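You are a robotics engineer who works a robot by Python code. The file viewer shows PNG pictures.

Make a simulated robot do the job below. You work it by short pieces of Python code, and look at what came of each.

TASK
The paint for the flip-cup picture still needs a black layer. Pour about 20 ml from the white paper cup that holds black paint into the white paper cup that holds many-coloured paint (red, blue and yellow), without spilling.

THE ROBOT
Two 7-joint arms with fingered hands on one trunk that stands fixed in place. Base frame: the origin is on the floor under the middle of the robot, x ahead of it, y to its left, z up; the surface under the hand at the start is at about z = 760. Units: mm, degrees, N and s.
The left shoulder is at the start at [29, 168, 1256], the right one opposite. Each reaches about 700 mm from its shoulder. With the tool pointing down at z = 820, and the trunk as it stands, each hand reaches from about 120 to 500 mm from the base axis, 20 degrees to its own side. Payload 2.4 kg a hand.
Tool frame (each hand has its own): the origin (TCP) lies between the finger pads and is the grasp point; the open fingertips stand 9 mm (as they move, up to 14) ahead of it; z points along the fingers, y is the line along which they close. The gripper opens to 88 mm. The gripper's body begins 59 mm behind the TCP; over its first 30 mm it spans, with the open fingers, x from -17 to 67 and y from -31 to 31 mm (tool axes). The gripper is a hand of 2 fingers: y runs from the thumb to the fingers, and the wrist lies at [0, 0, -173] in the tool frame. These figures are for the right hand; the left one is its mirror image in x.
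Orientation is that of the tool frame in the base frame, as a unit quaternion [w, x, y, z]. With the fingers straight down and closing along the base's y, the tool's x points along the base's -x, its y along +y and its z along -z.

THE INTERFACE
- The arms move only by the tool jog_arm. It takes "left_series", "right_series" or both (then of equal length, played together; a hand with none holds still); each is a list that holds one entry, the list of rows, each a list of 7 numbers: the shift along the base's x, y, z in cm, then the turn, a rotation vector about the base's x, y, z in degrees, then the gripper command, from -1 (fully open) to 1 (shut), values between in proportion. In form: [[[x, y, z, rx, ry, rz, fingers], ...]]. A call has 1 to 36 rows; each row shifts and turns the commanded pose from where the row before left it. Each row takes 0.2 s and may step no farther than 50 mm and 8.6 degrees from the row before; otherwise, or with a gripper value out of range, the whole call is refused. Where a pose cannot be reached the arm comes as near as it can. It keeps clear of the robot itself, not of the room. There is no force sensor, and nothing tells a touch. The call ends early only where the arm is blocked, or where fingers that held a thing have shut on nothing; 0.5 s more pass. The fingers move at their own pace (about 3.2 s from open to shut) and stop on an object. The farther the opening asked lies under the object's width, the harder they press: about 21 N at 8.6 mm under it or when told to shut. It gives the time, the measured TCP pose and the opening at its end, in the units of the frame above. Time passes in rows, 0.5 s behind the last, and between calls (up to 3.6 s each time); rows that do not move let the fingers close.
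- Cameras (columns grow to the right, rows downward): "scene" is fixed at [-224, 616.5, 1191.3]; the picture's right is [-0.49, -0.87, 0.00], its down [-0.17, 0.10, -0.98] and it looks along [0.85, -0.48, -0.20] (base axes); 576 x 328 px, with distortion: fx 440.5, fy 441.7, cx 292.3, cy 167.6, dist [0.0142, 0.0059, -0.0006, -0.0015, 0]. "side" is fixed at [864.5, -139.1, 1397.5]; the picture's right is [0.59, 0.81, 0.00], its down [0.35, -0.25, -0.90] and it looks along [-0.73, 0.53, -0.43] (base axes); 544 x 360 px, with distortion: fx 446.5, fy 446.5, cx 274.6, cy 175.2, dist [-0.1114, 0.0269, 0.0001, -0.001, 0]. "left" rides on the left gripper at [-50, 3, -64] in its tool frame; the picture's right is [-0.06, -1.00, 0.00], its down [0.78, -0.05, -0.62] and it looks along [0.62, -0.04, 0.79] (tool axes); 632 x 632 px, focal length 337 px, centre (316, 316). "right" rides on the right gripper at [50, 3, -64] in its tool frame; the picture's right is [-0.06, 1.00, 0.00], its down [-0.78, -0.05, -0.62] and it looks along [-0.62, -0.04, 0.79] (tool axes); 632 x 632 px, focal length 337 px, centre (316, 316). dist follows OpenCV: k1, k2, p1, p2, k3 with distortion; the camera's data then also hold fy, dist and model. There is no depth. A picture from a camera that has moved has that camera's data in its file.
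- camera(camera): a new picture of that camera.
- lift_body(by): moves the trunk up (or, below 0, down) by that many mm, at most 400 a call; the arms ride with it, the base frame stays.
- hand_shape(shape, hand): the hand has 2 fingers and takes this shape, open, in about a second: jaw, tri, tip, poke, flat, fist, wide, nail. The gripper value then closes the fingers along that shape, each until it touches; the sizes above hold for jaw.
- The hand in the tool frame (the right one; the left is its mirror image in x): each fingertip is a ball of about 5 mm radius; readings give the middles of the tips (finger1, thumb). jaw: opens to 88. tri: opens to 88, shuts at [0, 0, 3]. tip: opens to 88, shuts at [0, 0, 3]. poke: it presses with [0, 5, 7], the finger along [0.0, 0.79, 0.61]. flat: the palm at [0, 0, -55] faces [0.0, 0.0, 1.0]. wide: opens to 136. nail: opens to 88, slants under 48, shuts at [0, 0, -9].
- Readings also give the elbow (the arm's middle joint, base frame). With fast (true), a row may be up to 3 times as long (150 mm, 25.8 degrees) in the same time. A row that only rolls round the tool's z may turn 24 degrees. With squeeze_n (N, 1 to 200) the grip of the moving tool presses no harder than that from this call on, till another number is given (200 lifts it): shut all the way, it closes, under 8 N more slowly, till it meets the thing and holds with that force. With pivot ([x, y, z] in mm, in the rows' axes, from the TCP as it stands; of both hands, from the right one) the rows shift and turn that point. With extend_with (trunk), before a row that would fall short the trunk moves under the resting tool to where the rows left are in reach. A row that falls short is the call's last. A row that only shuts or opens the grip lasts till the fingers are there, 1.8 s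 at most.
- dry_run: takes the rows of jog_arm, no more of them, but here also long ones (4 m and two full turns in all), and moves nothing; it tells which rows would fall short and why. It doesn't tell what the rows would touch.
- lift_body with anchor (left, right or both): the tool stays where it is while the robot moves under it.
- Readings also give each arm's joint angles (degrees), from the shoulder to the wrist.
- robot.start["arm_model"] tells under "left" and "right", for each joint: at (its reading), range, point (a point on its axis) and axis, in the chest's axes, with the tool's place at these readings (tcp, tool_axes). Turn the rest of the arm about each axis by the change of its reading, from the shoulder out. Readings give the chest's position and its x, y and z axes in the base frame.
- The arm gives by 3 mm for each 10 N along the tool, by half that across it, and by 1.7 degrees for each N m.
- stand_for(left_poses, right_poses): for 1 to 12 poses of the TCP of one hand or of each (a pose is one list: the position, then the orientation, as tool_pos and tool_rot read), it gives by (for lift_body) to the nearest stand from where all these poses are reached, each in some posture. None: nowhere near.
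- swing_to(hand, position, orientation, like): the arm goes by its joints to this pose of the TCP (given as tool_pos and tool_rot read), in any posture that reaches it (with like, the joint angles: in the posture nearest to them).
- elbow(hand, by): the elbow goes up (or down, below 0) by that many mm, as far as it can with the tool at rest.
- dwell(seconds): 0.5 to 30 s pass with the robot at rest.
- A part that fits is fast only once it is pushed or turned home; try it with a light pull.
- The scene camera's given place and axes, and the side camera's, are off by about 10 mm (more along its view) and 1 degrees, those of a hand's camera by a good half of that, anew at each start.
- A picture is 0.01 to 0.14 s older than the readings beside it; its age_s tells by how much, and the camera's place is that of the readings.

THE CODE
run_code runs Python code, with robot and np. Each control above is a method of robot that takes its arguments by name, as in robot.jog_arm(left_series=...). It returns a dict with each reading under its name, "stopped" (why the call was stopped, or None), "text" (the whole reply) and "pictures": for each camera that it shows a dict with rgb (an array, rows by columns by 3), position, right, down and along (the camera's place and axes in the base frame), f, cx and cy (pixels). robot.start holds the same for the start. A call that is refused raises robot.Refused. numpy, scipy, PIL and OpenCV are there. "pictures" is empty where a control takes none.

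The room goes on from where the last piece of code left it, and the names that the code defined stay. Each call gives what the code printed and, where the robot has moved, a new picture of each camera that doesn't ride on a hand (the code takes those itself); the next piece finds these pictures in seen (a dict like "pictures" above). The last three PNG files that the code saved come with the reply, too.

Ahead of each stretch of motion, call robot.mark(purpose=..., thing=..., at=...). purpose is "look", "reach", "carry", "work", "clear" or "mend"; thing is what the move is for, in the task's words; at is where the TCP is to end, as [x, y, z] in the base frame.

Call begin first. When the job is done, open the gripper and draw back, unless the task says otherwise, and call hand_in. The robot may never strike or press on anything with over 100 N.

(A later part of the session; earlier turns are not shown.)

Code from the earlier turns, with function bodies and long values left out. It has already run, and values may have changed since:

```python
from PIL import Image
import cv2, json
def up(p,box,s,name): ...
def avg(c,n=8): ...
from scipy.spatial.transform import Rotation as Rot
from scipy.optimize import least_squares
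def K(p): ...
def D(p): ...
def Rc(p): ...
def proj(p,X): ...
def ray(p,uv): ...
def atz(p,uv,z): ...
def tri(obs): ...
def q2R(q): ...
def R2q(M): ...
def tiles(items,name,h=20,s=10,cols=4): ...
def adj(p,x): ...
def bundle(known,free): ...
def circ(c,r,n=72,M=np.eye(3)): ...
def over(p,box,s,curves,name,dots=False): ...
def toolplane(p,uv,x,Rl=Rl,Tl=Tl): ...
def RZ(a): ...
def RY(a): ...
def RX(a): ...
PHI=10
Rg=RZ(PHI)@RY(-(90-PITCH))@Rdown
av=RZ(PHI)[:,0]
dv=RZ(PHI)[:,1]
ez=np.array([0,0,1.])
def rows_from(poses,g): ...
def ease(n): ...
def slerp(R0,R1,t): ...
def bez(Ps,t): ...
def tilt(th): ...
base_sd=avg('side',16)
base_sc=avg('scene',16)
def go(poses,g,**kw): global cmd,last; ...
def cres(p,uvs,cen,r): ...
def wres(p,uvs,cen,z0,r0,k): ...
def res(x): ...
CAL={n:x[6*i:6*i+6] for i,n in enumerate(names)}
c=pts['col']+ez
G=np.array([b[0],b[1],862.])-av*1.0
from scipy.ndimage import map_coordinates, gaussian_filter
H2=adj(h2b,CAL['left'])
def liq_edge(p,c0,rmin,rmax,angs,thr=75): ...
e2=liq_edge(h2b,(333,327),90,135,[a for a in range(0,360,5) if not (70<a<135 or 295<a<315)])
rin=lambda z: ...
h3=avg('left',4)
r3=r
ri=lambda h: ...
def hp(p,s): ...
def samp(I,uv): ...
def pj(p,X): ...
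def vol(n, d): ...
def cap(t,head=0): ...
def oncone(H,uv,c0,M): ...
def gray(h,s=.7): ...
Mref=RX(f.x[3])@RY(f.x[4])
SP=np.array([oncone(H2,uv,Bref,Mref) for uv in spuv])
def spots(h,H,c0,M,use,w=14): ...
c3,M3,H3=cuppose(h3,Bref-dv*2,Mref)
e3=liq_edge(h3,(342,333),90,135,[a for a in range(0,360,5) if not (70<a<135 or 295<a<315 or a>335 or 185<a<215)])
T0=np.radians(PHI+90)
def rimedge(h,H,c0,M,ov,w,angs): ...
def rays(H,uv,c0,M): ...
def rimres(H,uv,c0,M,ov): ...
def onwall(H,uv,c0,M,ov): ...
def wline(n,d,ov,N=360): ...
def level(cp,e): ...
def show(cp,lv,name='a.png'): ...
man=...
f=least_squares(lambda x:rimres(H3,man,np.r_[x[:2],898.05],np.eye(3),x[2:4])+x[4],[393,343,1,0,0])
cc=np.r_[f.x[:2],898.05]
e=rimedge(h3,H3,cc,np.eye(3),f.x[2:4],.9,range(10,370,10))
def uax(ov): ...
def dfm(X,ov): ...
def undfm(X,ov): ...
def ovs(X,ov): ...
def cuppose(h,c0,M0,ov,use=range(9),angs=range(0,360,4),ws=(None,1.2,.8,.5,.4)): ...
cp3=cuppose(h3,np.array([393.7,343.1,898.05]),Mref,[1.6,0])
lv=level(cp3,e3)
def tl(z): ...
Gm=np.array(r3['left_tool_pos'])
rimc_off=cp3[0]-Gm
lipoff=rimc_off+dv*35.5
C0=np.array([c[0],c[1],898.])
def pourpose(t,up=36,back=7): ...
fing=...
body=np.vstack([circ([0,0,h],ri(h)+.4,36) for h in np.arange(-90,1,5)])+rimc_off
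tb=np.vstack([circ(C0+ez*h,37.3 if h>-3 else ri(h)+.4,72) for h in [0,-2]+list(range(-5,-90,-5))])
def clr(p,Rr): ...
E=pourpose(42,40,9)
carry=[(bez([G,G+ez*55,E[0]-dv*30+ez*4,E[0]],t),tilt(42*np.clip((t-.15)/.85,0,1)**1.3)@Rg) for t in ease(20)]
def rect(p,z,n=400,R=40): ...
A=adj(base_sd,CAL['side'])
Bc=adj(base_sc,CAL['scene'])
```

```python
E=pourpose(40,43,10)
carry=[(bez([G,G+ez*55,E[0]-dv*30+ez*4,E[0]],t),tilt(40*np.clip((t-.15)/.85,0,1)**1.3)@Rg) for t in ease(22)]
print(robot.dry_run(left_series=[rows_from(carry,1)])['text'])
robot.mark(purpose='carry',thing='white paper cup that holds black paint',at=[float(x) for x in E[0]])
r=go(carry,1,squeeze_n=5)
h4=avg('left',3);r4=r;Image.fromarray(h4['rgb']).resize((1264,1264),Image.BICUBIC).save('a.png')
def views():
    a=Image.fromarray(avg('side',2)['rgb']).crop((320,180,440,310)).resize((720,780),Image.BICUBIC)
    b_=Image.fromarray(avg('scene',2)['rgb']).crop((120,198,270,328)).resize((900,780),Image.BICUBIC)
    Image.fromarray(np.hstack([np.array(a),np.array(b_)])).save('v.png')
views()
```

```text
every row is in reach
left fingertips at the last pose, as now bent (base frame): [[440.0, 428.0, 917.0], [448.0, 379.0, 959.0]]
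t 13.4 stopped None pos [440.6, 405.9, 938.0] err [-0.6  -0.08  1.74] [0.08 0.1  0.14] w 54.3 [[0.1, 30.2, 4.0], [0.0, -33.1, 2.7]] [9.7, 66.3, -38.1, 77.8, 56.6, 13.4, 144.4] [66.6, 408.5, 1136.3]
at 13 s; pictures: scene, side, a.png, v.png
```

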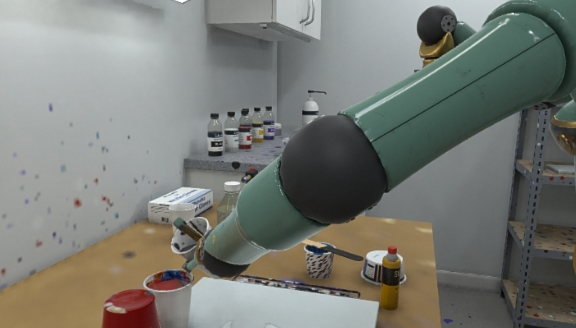

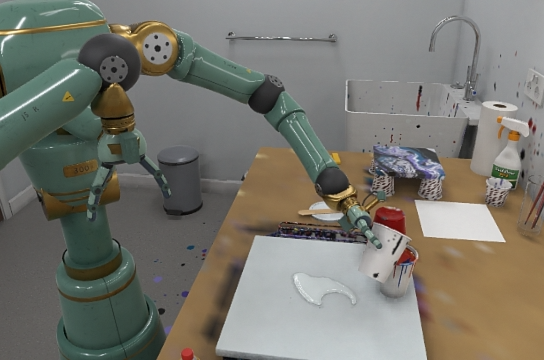

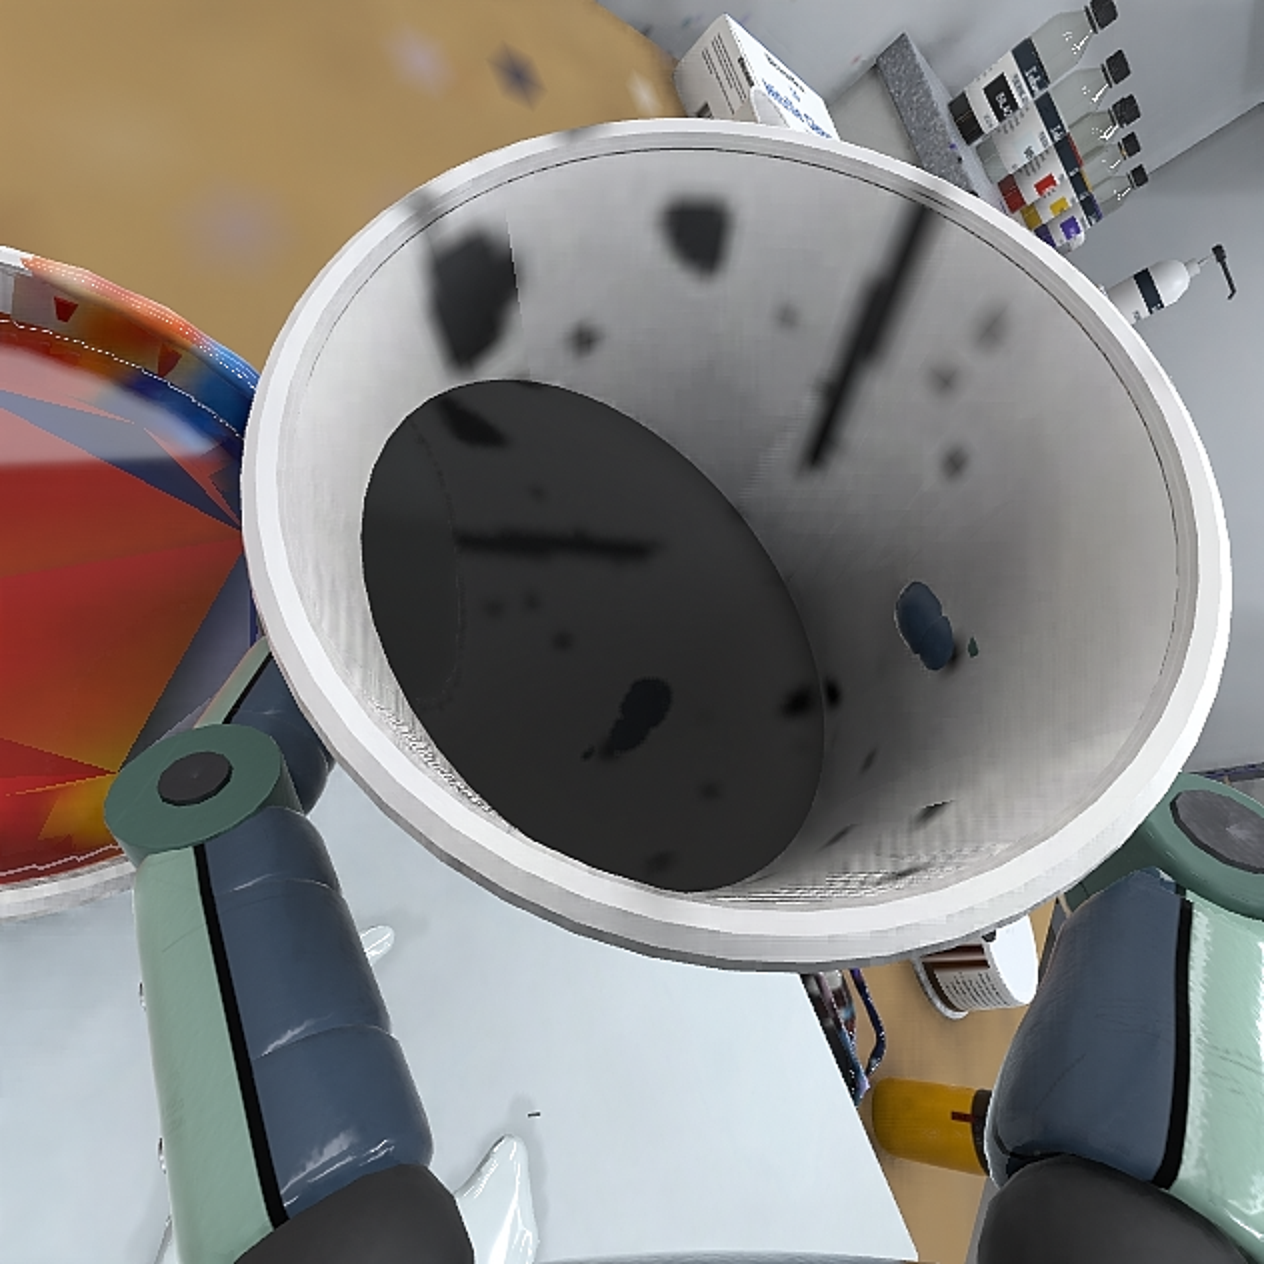

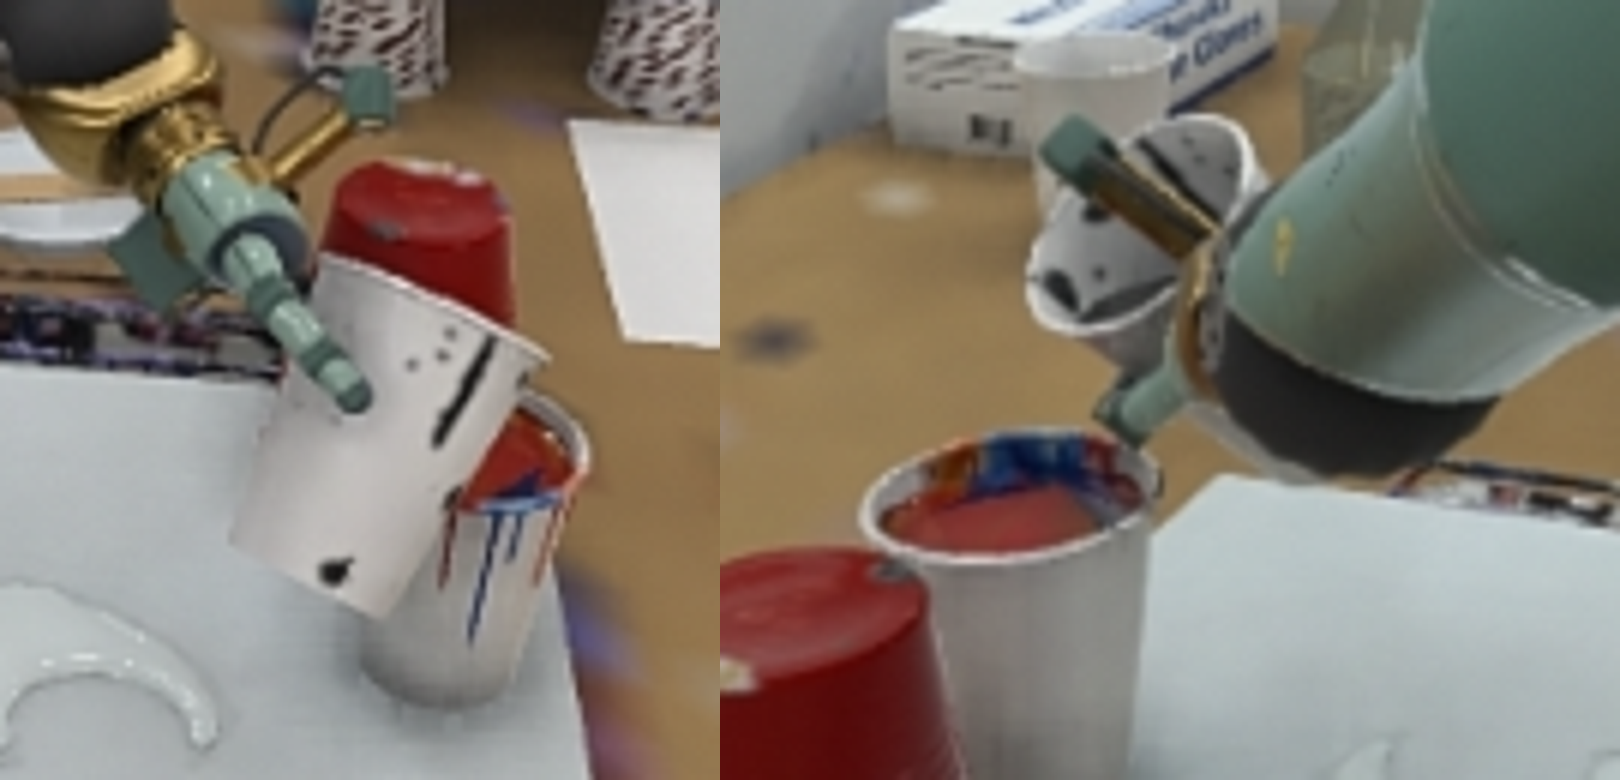

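```python
def carrycp(cp,h):
    c0,M,ov,H=cp;Hn=adj(h,CAL['left']);dR=Rc(Hn).T@Rc(H);return Hn['position']+dR@(c0-H['position']),dR@M,ov
def edge_near(h,cp,n,d,w=14,skip=None):
    c0,M,ov,H=cp;X=wline(n,d,ov,121);U=pj(H,c0+X@M.T);g=gray(h,.6);out=[];cen=U.mean(0)
    for i in range(120):
        if X[i,2]>-3 or X[i,2]<-82: continue
        if rimres(H,U[i:i+1],c0,M,ov)[0]>-1.2: continue
        t=U[i+1]-U[i];nn=np.array([t[1],-t[0]])/np.linalg.norm(t);nn*=np.sign(nn@(U[i]-cen))
        q=np.arange(-w,w,.2);uv=U[i]+q[:,None]*nn;v=samp(g,uv);s=np.gradient(gaussian_filter(v,2));j=np.argmax(s)
        if 12<j<len(q)-13 and v[j+12]-v[j-12]>15 and v[j-12]<75: out.append(uv[j])
    return np.array(out)
from scipy.optimize import brentq
def dfor(n,V): return brentq(lambda d:vol(n,d)-V,-90,30)
def measure(h,cp,V,use=[1,4,5,6,7,8]):
    cpn=cuppose(h,*carrycp(cp,h),use=use);n=cpn[1].T@ez;e=edge_near(h,cpn,n,dfor(n,V),20);lv=level(cpn,e);e=edge_near(h,cpn,lv[2],lv[3],8);lv=level(cpn,e);print(' npts',len(e))
    rim=cpn[0]+dfm(circ([0,0,0],37,360),cpn[2])@cpn[1].T;l=rim[rim[:,2].argmin()]-C0;print(' lip (a,d,z)',np.array([l@av,l@dv,l[2]]))
    return cpn,lv
h4b=avg('left',3)
cp4a,lv=measure(h4,cp3,113,[0,1,2,4,5,6,7,8])
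cp4,lv4=measure(h4b,cp4a,113,[0,1,2,4,5,6,7,8])
def show(cp,lv,name='a.png',zs=(890,)):
    c0,M,ov,H=cp;over(H,(0,0,632,520),2,[c0+X@M.T for X in [dfm(circ([0,0,0],35),ov),wline(lv[2],lv[3],ov,72)]]+[circ(C0,37)]+[tl(z) for z in zs],name,1)
show(cp4,lv4);up(h4b,(0,110,150,470),4,'b.png')
```

```text
fit: spots [0, 1, 2, 4, 5, 6, 7, 8] med 0.18 p90 0.79 c [438.96 424.63 963.87] rot [-39.25  -7.39  -0.4 ] tilt 39.94 ov [ 2.32 -2.51]
 level horiz d [-30.51] res 1.03 V 118.75 head -9.52 | free [-30.84   1.4   -0.87] 0.15 V 115.52 head -9.33
 level horiz d [-30.49] res 1.08 V 118.84 head -9.5 | free [-30.86   1.43  -0.93] 0.22 V 115.4 head -9.34
 npts 73
 lip (a,d,z) [ -0.64 -11.85  43.68]
 fit: spots [0, 1, 2, 4, 5, 6, 7, 8] med 0.19 p90 0.81 c [438.96 424.63 963.87] rot [-39.24  -7.39  -0.39] tilt 39.93 ov [ 2.32 -2.52]
 level horiz d [-30.51] res 1.03 V 118.76 head -9.53 | free [-30.84   1.39  -0.85] 0.16 V 115.56 head -9.32
 level horiz d [-30.49] res 1.07 V 118.85 head -9.5 | free [-30.86   1.44  -0.93] 0.23 V 115.4 head -9.34
 npts 73
 lip (a,d,z) [ -0.64 -11.85  43.69]
at 13 s; pictures: a.png, b.png
```

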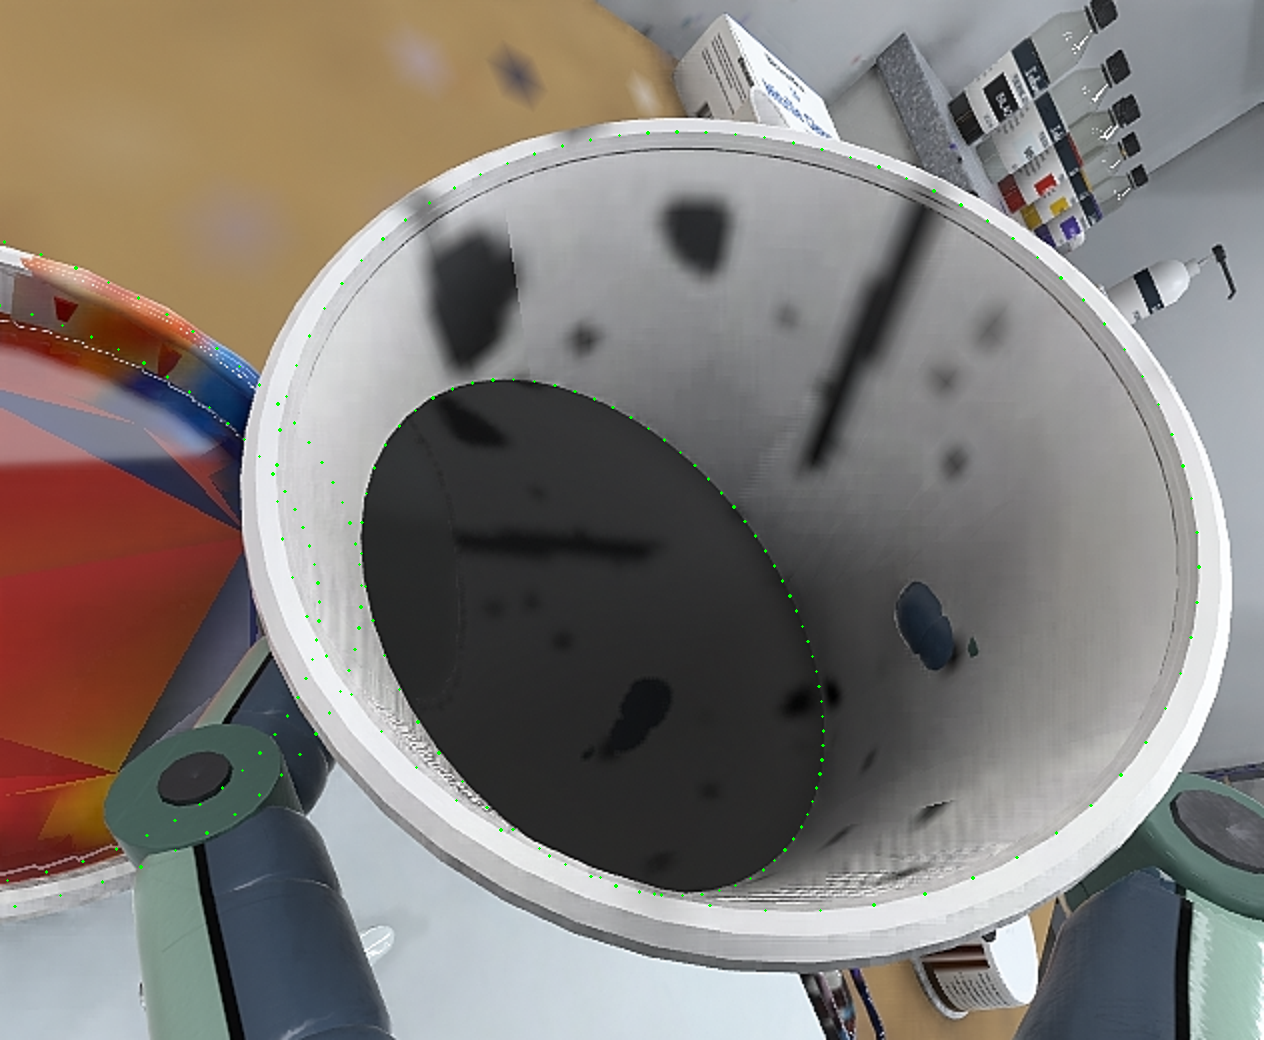

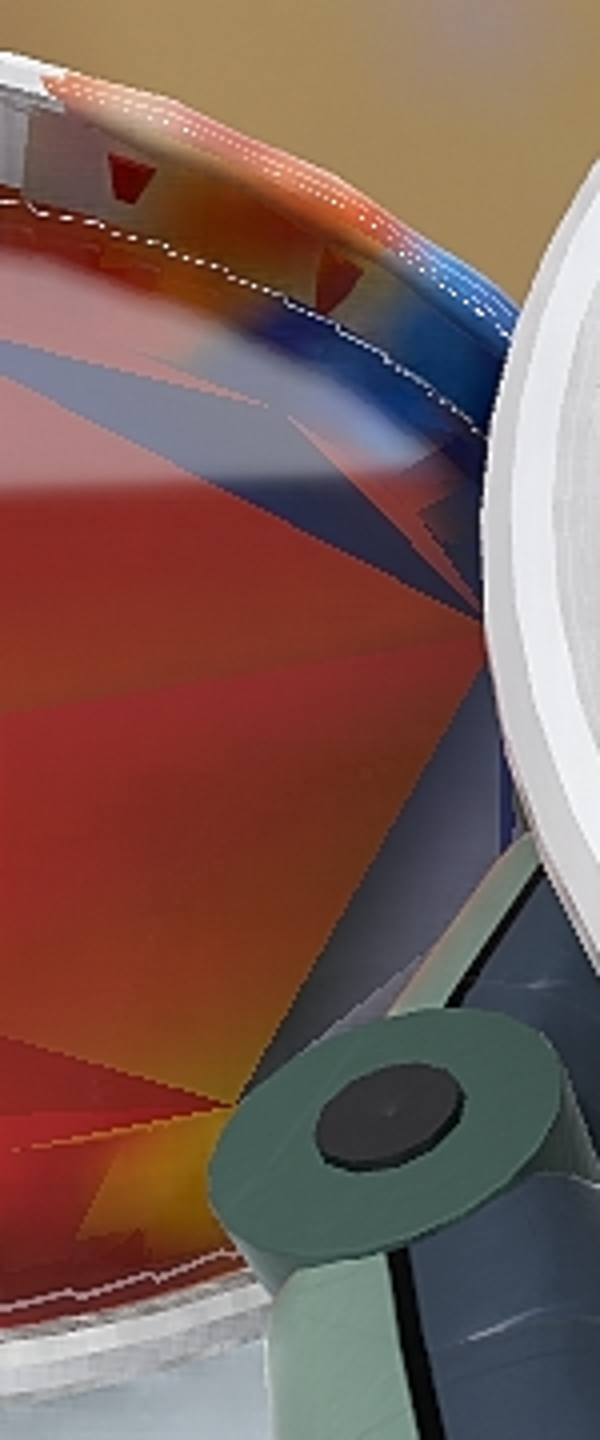

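```python
def Vund(cp,lv):
    n=dfm(lv[2],cp[2]);k=np.linalg.norm(n);n=n/k;d=lv[3]/k
    return round(vol(n,d),2),round(d+35*np.hypot(n[0],n[1]),2),round(np.degrees(np.arccos(n[2])),2)
print('start',Vund(cp4,lv4))
ths=[40,40.6,42,43.8,45.6,47.3,48.8,50,51,51.8,52.5,53.1,53.6,54,54.3,54.5]
seq=[pourpose(t,np.interp(t,[40,50,55],[43,39,37]),np.interp(t,[40,50],[10,6])) for t in ths]
robot.mark(purpose='work',thing='pour black paint into the cup with many-coloured paint',at=[float(x) for x in seq[-1][0]])
r=go(seq,1)
h5=robot.camera(camera='left')['pictures']['left']
views()
Image.fromarray(h5['rgb']).save('h5.png')
cp5,lv5=measure(h5,cp4,110);print(Vund(cp5,lv5));show(cp5,lv5)
```

```text
start (np.float64(114.92), np.float64(-9.61), np.float64(39.26))
t 16.7 stopped None pos [437.8, 409.6, 943.0] err [-2.65 -0.63  0.6 ] [0.27 0.1  0.05] w 54.3 [[0.1, 32.1, 4.6], [0.0, -33.1, 2.7]] [17.6, 68.3, -51.2, 72.5, 51.2, 25.4, 167.5] [76.7, 410.7, 1145.1]
 fit: spots [1, 4, 5, 6, 7, 8] med 0.21 p90 0.73 c [435.59 434.56 965.48] rot [-53.52  -9.68  -0.99] tilt 54.39 ov [ 2.45 -1.91]
 level horiz d [-24.15] res 1.13 V 119.4 head 2.31 | free [-24.25   1.95  -1.18] 0.07 V 114.41 head 2.78
 level horiz d [-23.9] res 1.25 V 120.66 head 2.57 | free [-24.32   2.06  -1.31] 0.07 V 113.86 head 2.74
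 npts 16
 lip (a,d,z) [-1.95 -7.93 39.5 ]
(np.float64(112.82), np.float64(2.87), np.float64(54.26))
at 17 s; pictures: scene, side, v.png, h5.png, a.png
```

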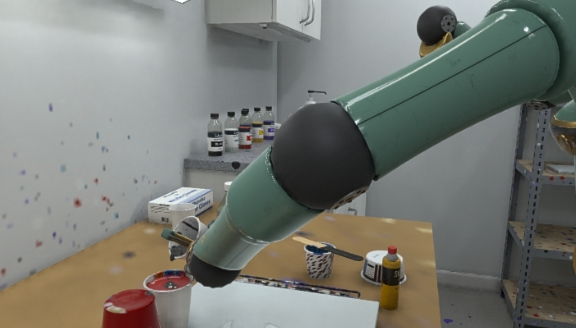

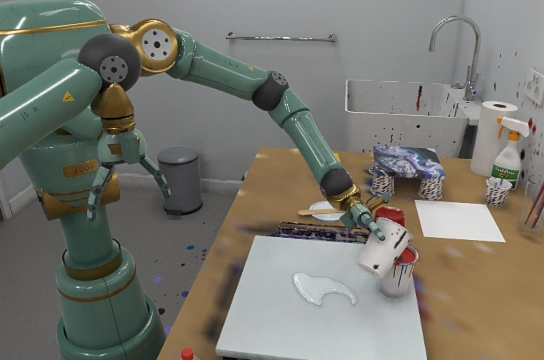

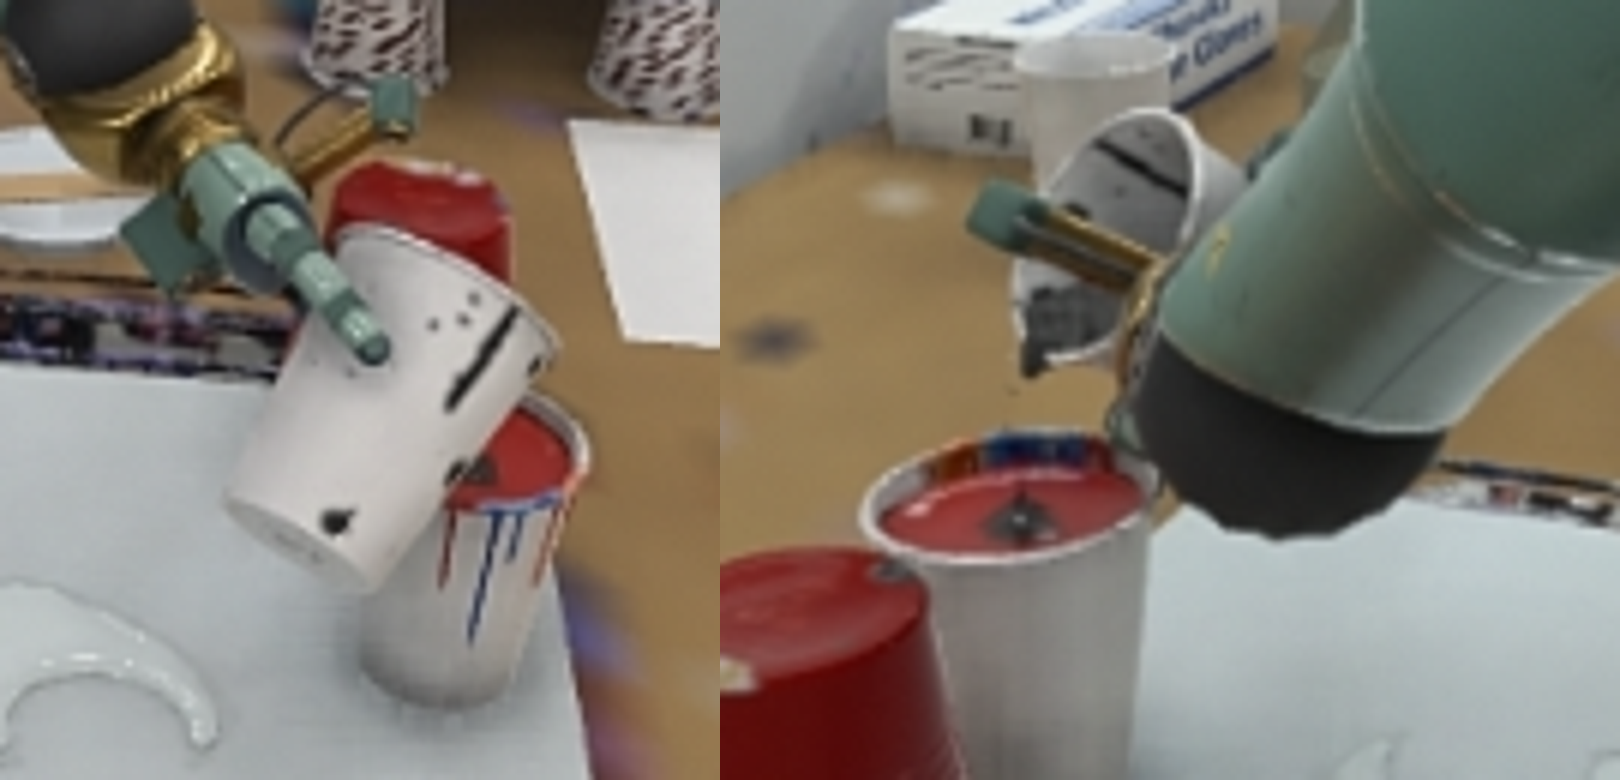

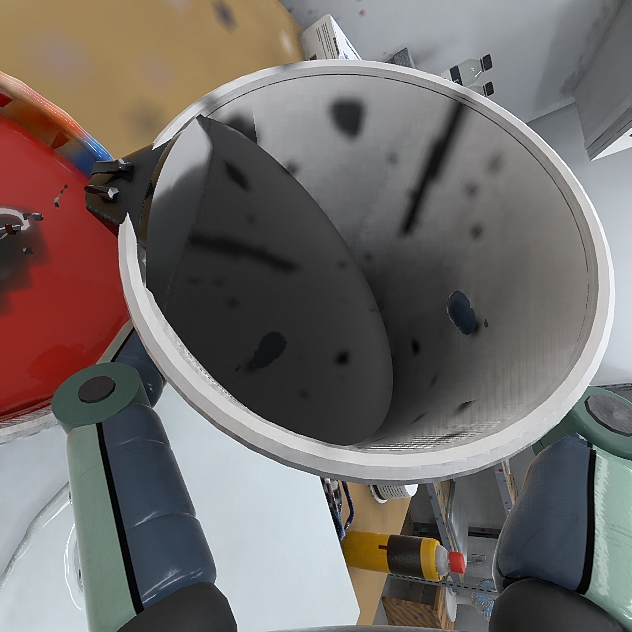

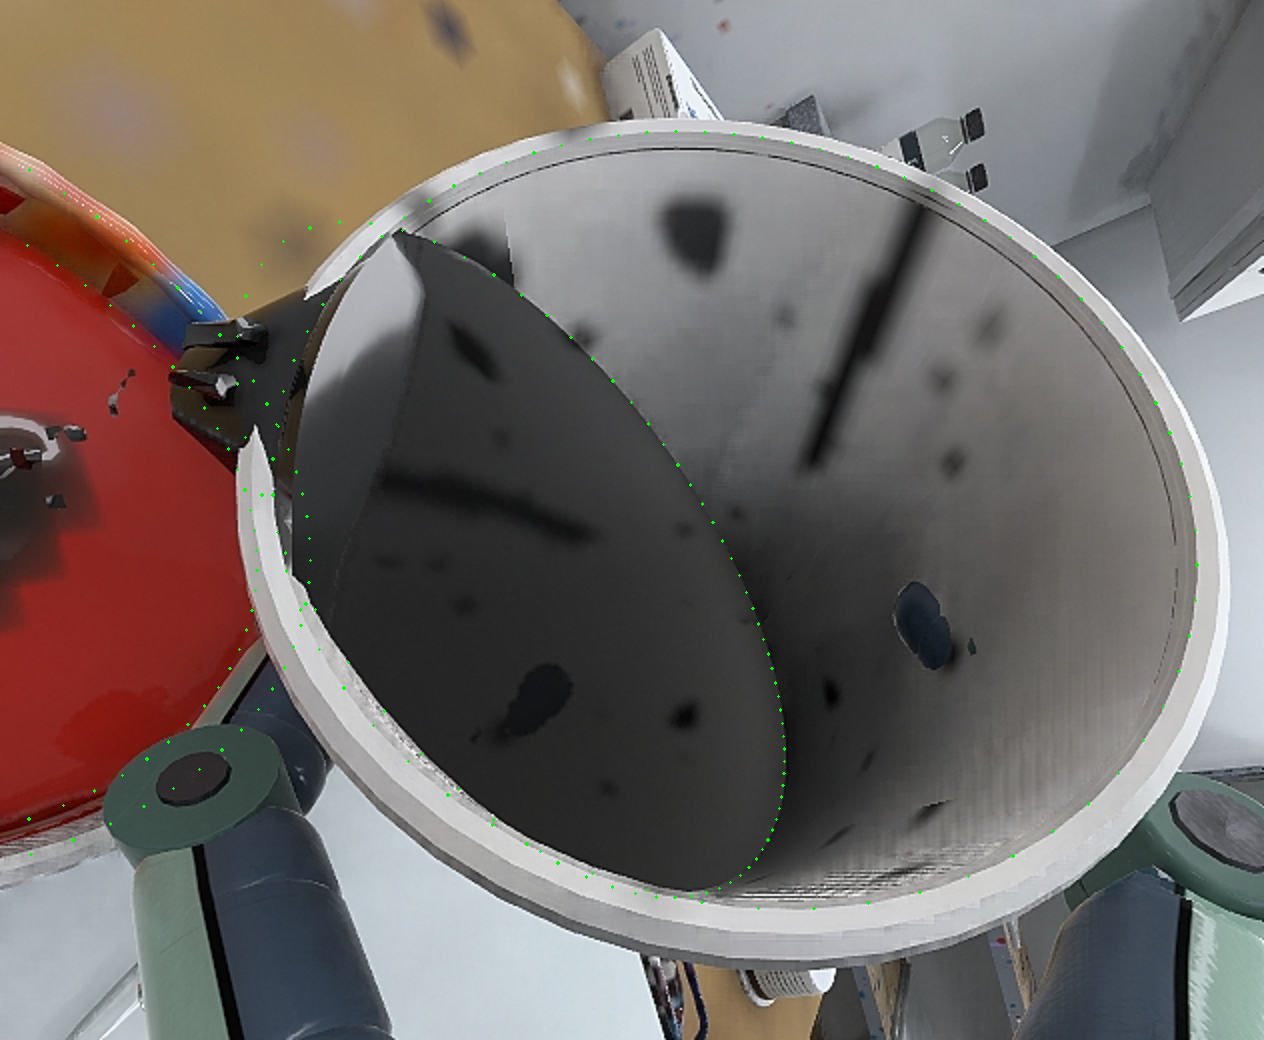

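```python
def edge_near(h,cp,n,d,w=14):
    c0,M,ov,H=cp;X=wline(n,d,ov,161);U=pj(H,c0+X@M.T);g=gray(h,.7);out=[];cen=U.mean(0)
    for i in range(160):
        if X[i,2]>-3 or X[i,2]<-80: continue
        if rimres(H,U[i:i+1],c0,M,ov)[0]>-.9: continue
        t=U[i+1]-U[i];t/=np.linalg.norm(t);nn=np.array([t[1],-t[0]]);nn*=np.sign(nn@(U[i]-cen))
        q=np.arange(-w,w,.2);uv=U[i]+q[:,None]*nn;v=np.mean([samp(g,uv+k*t) for k in (-2,-1,0,1,2)],0);s=abs(np.gradient(gaussian_filter(np.log(v+10),2)));j=np.argmax(s)
        if 10<j<len(q)-11 and abs(v[j+10]-v[j-10])>8 and v[j-10]<80: out.append(uv[j])
    return np.array(out)
import io,contextlib
def meas(h,cp,V,use=[1,4,5,6,7,8]):
    s=io.StringIO()
    with contextlib.redirect_stdout(s): cpn,lv=measure(h,cp,V,use)
    L_=s.getvalue().splitlines();print(L_[0]);print(L_[2],L_[3],L_[4]);v=Vund(cpn,lv);print(' => V,head,tilt',[float(x) for x in v],'poured',round(115-v[0],1));return cpn,lv,v[0]
meas(h4b,cp4,115);meas(h5,cp5,112)
r=robot.dwell(seconds=2);print(r['clock'])
rr=robot.camera(camera='left');h6=rr['pictures']['left'];views()
cp6,lv6,V6=meas(h6,cp5,108);show(cp6,lv6)
```

```text
fit: spots [1, 4, 5, 6, 7, 8] med 0.2 p90 0.77 c [438.99 424.55 963.8 ] rot [-39.25  -7.55  -0.33] tilt 39.97 ov [ 2.22 -2.16]
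 level horiz d [-30.68] res 1.44 V 118.05 head -9.62 | free [-30.93   1.32  -0.89] 0.19 V 115.26 head -9.38  npts 130  lip (a,d,z) [ -0.61 -11.87  43.54]
 => V,head,tilt [114.8, -9.64, 39.26] poured 0.2
 fit: spots [1, 4, 5, 6, 7, 8] med 0.2 p90 0.65 c [435.65 434.38 965.45] rot [-53.42  -9.81  -0.67] tilt 54.31 ov [ 2.28 -2.27]
 level horiz d [-26.09] res 0.65 V 109.93 head 0.5 | free [-24.61   1.54  -1.17] 0.14 V 113.89 head 2.4  npts 76  lip (a,d,z) [-2.05 -7.98 39.34]
 => V,head,tilt [112.91, 2.51, 53.82] poured 2.1
22.4
 fit: spots [1, 4, 5, 6, 7, 8] med 0.18 p90 0.68 c [435.63 434.55 965.51] rot [-53.49  -9.6   -0.98] tilt 54.34 ov [ 2.44 -2.18]
 level horiz d [-26.2] res 1.74 V 109.3 head 0.26 | free [-25.05   1.8   -1.17] 0.22 V 110.86 head 1.92  npts 78  lip (a,d,z) [-1.95 -7.92 39.54]
 => V,head,tilt [109.74, 2.02, 53.99] poured 5.3
at 23 s; pictures: scene, side, v.png, a.png
```

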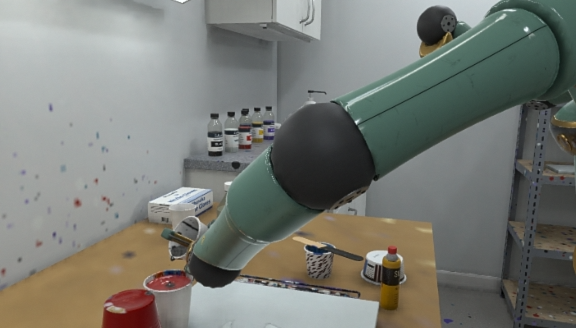

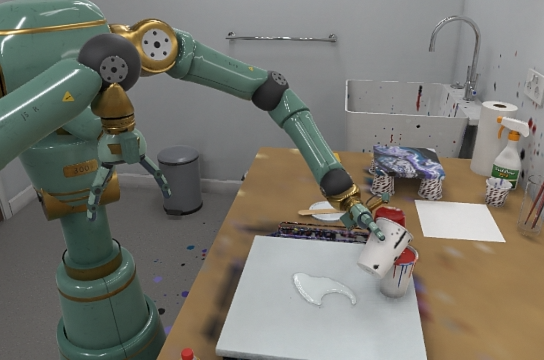

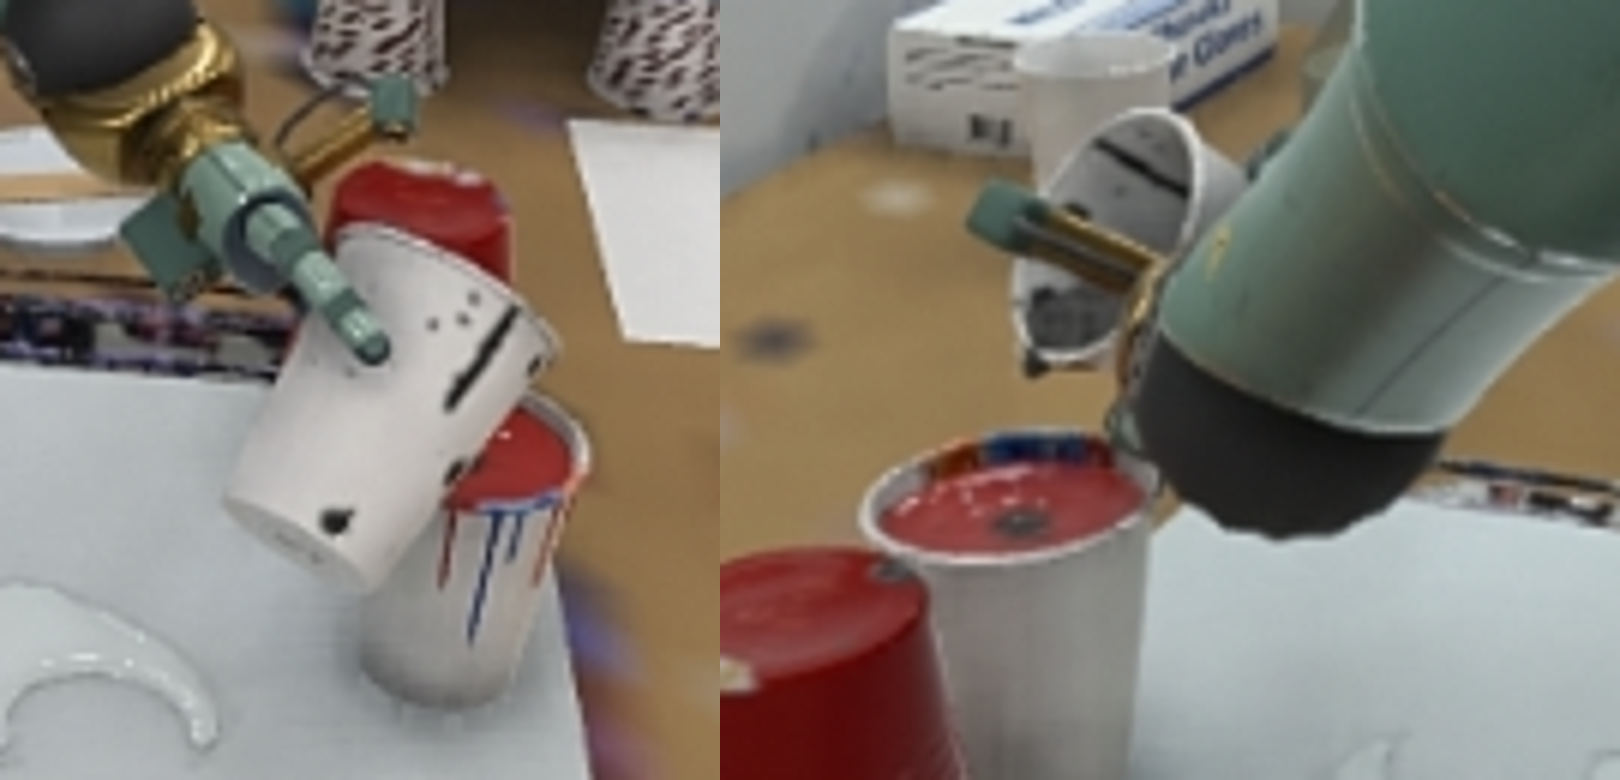

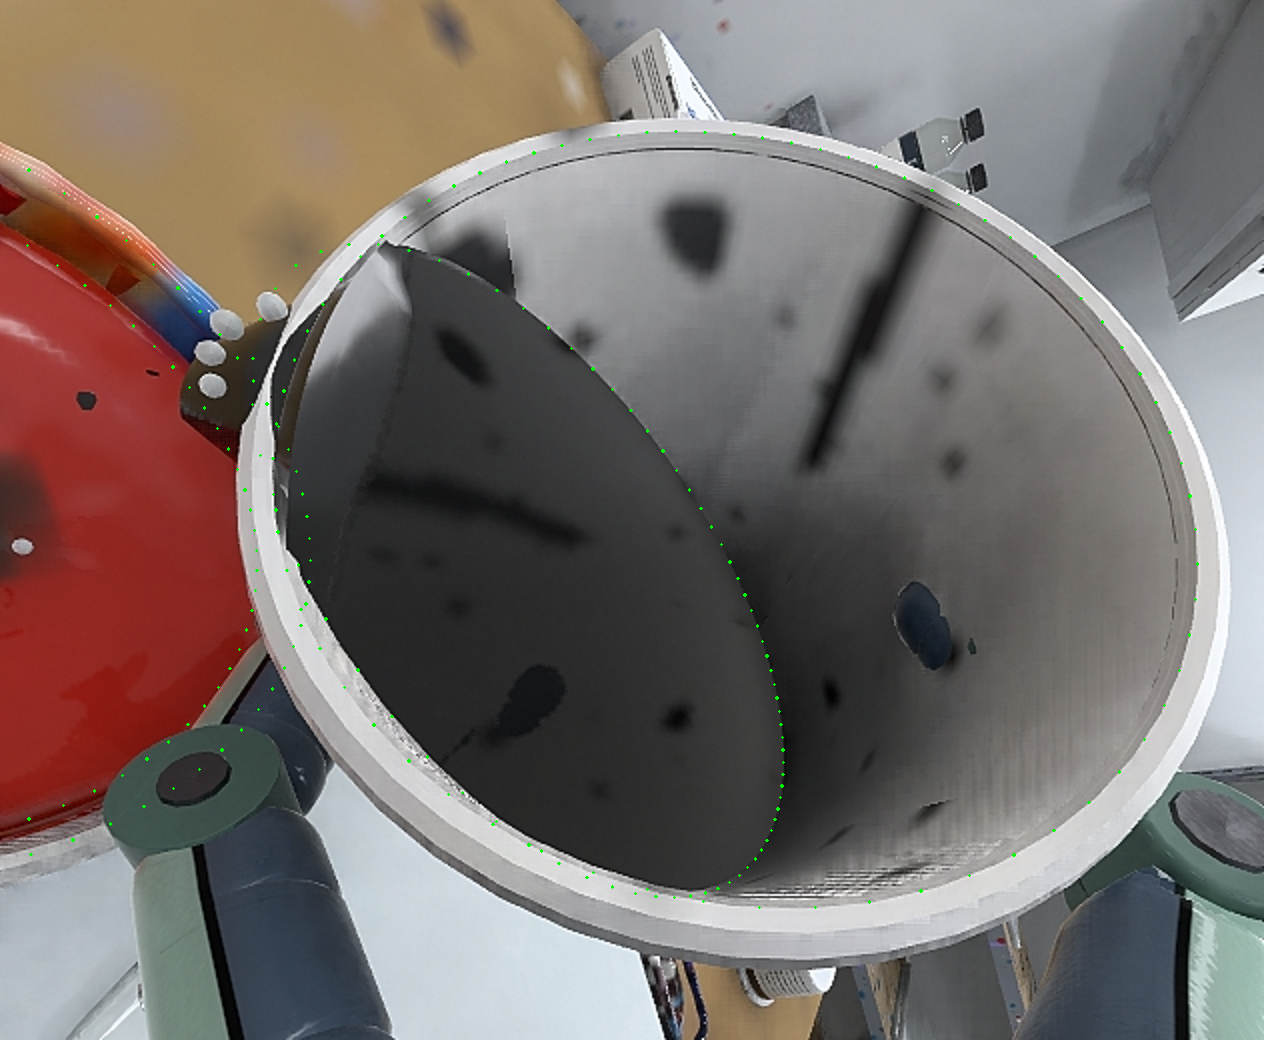

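```python
ths=np.r_[54.5,54.9,55.3,np.linspace(55.6,57.3,12)]
seq=[pourpose(t,np.interp(t,[40,50,55,58],[43,39,37,35.5]),6) for t in ths]
print(robot.dry_run(left_series=[rows_from(seq,1)])['text'])
robot.mark(purpose='work',thing='pour black paint into the cup with many-coloured paint',at=[float(x) for x in seq[-1][0]])
r=go(seq,1)
h7=robot.camera(camera='left')['pictures']['left']
r=robot.dwell(seconds=1);print(r['clock'])
h8=robot.camera(camera='left')['pictures']['left'];views()
cp7,lv7,V7=meas(h7,cp6,101);show(cp7,lv7,'b.png')
cp8,lv8,V8=meas(h8,cp7,98);show(cp8,lv8)
```

```text
every row is in reach
left fingertips at the last pose, as now bent (base frame): [[440.0, 426.0, 917.0], [445.0, 392.0, 971.0]]
t 29.2 stopped None pos [440.4, 411.0, 944.2] err [0.02 0.37 0.87] [ 0.17  0.04 -0.09] w 54.3 [[0.1, 32.1, 4.6], [0.0, -33.1, 2.7]] [18.8, 68.1, -52.9, 71.1, 49.9, 27.6, 171.7] [83.1, 411.3, 1144.1]
30.2
 fit: spots [1, 4, 5, 6, 7, 8] med 0.17 p90 0.78 c [434.99 435.78 963.99] rot [-56.8  -10.6   -1.53] tilt 57.77 ov [2.48 1.15]
 level horiz d [-24.22] res 1.8 V 109.9 head 3.29 | free [-24.95   1.33  -1.93] 0.27 V 103.12 head 2.87  npts 59  lip (a,d,z) [-1.83 -8.34 36.91]
 => V,head,tilt [101.76, 3.02, 56.88] poured 13.2
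 fit: spots [1, 4, 5, 6, 7, 8] med 0.25 p90 1.21 c [435.1  435.74 964.06] rot [-56.51 -10.13  -1.31] tilt 57.41 ov [ 2.49 -1.36]
 level horiz d [-25.42] res 1.84 V 104.72 head 1.97 | free [-25.27   1.3   -1.6 ] 0.31 V 102.45 head 2.44  npts 60  lip (a,d,z) [-2.07 -8.21 37.1 ]
 => V,head,tilt [101.06, 2.57, 56.53] poured 13.9
at 30 s; pictures: scene, side, v.png, b.png, a.png
```

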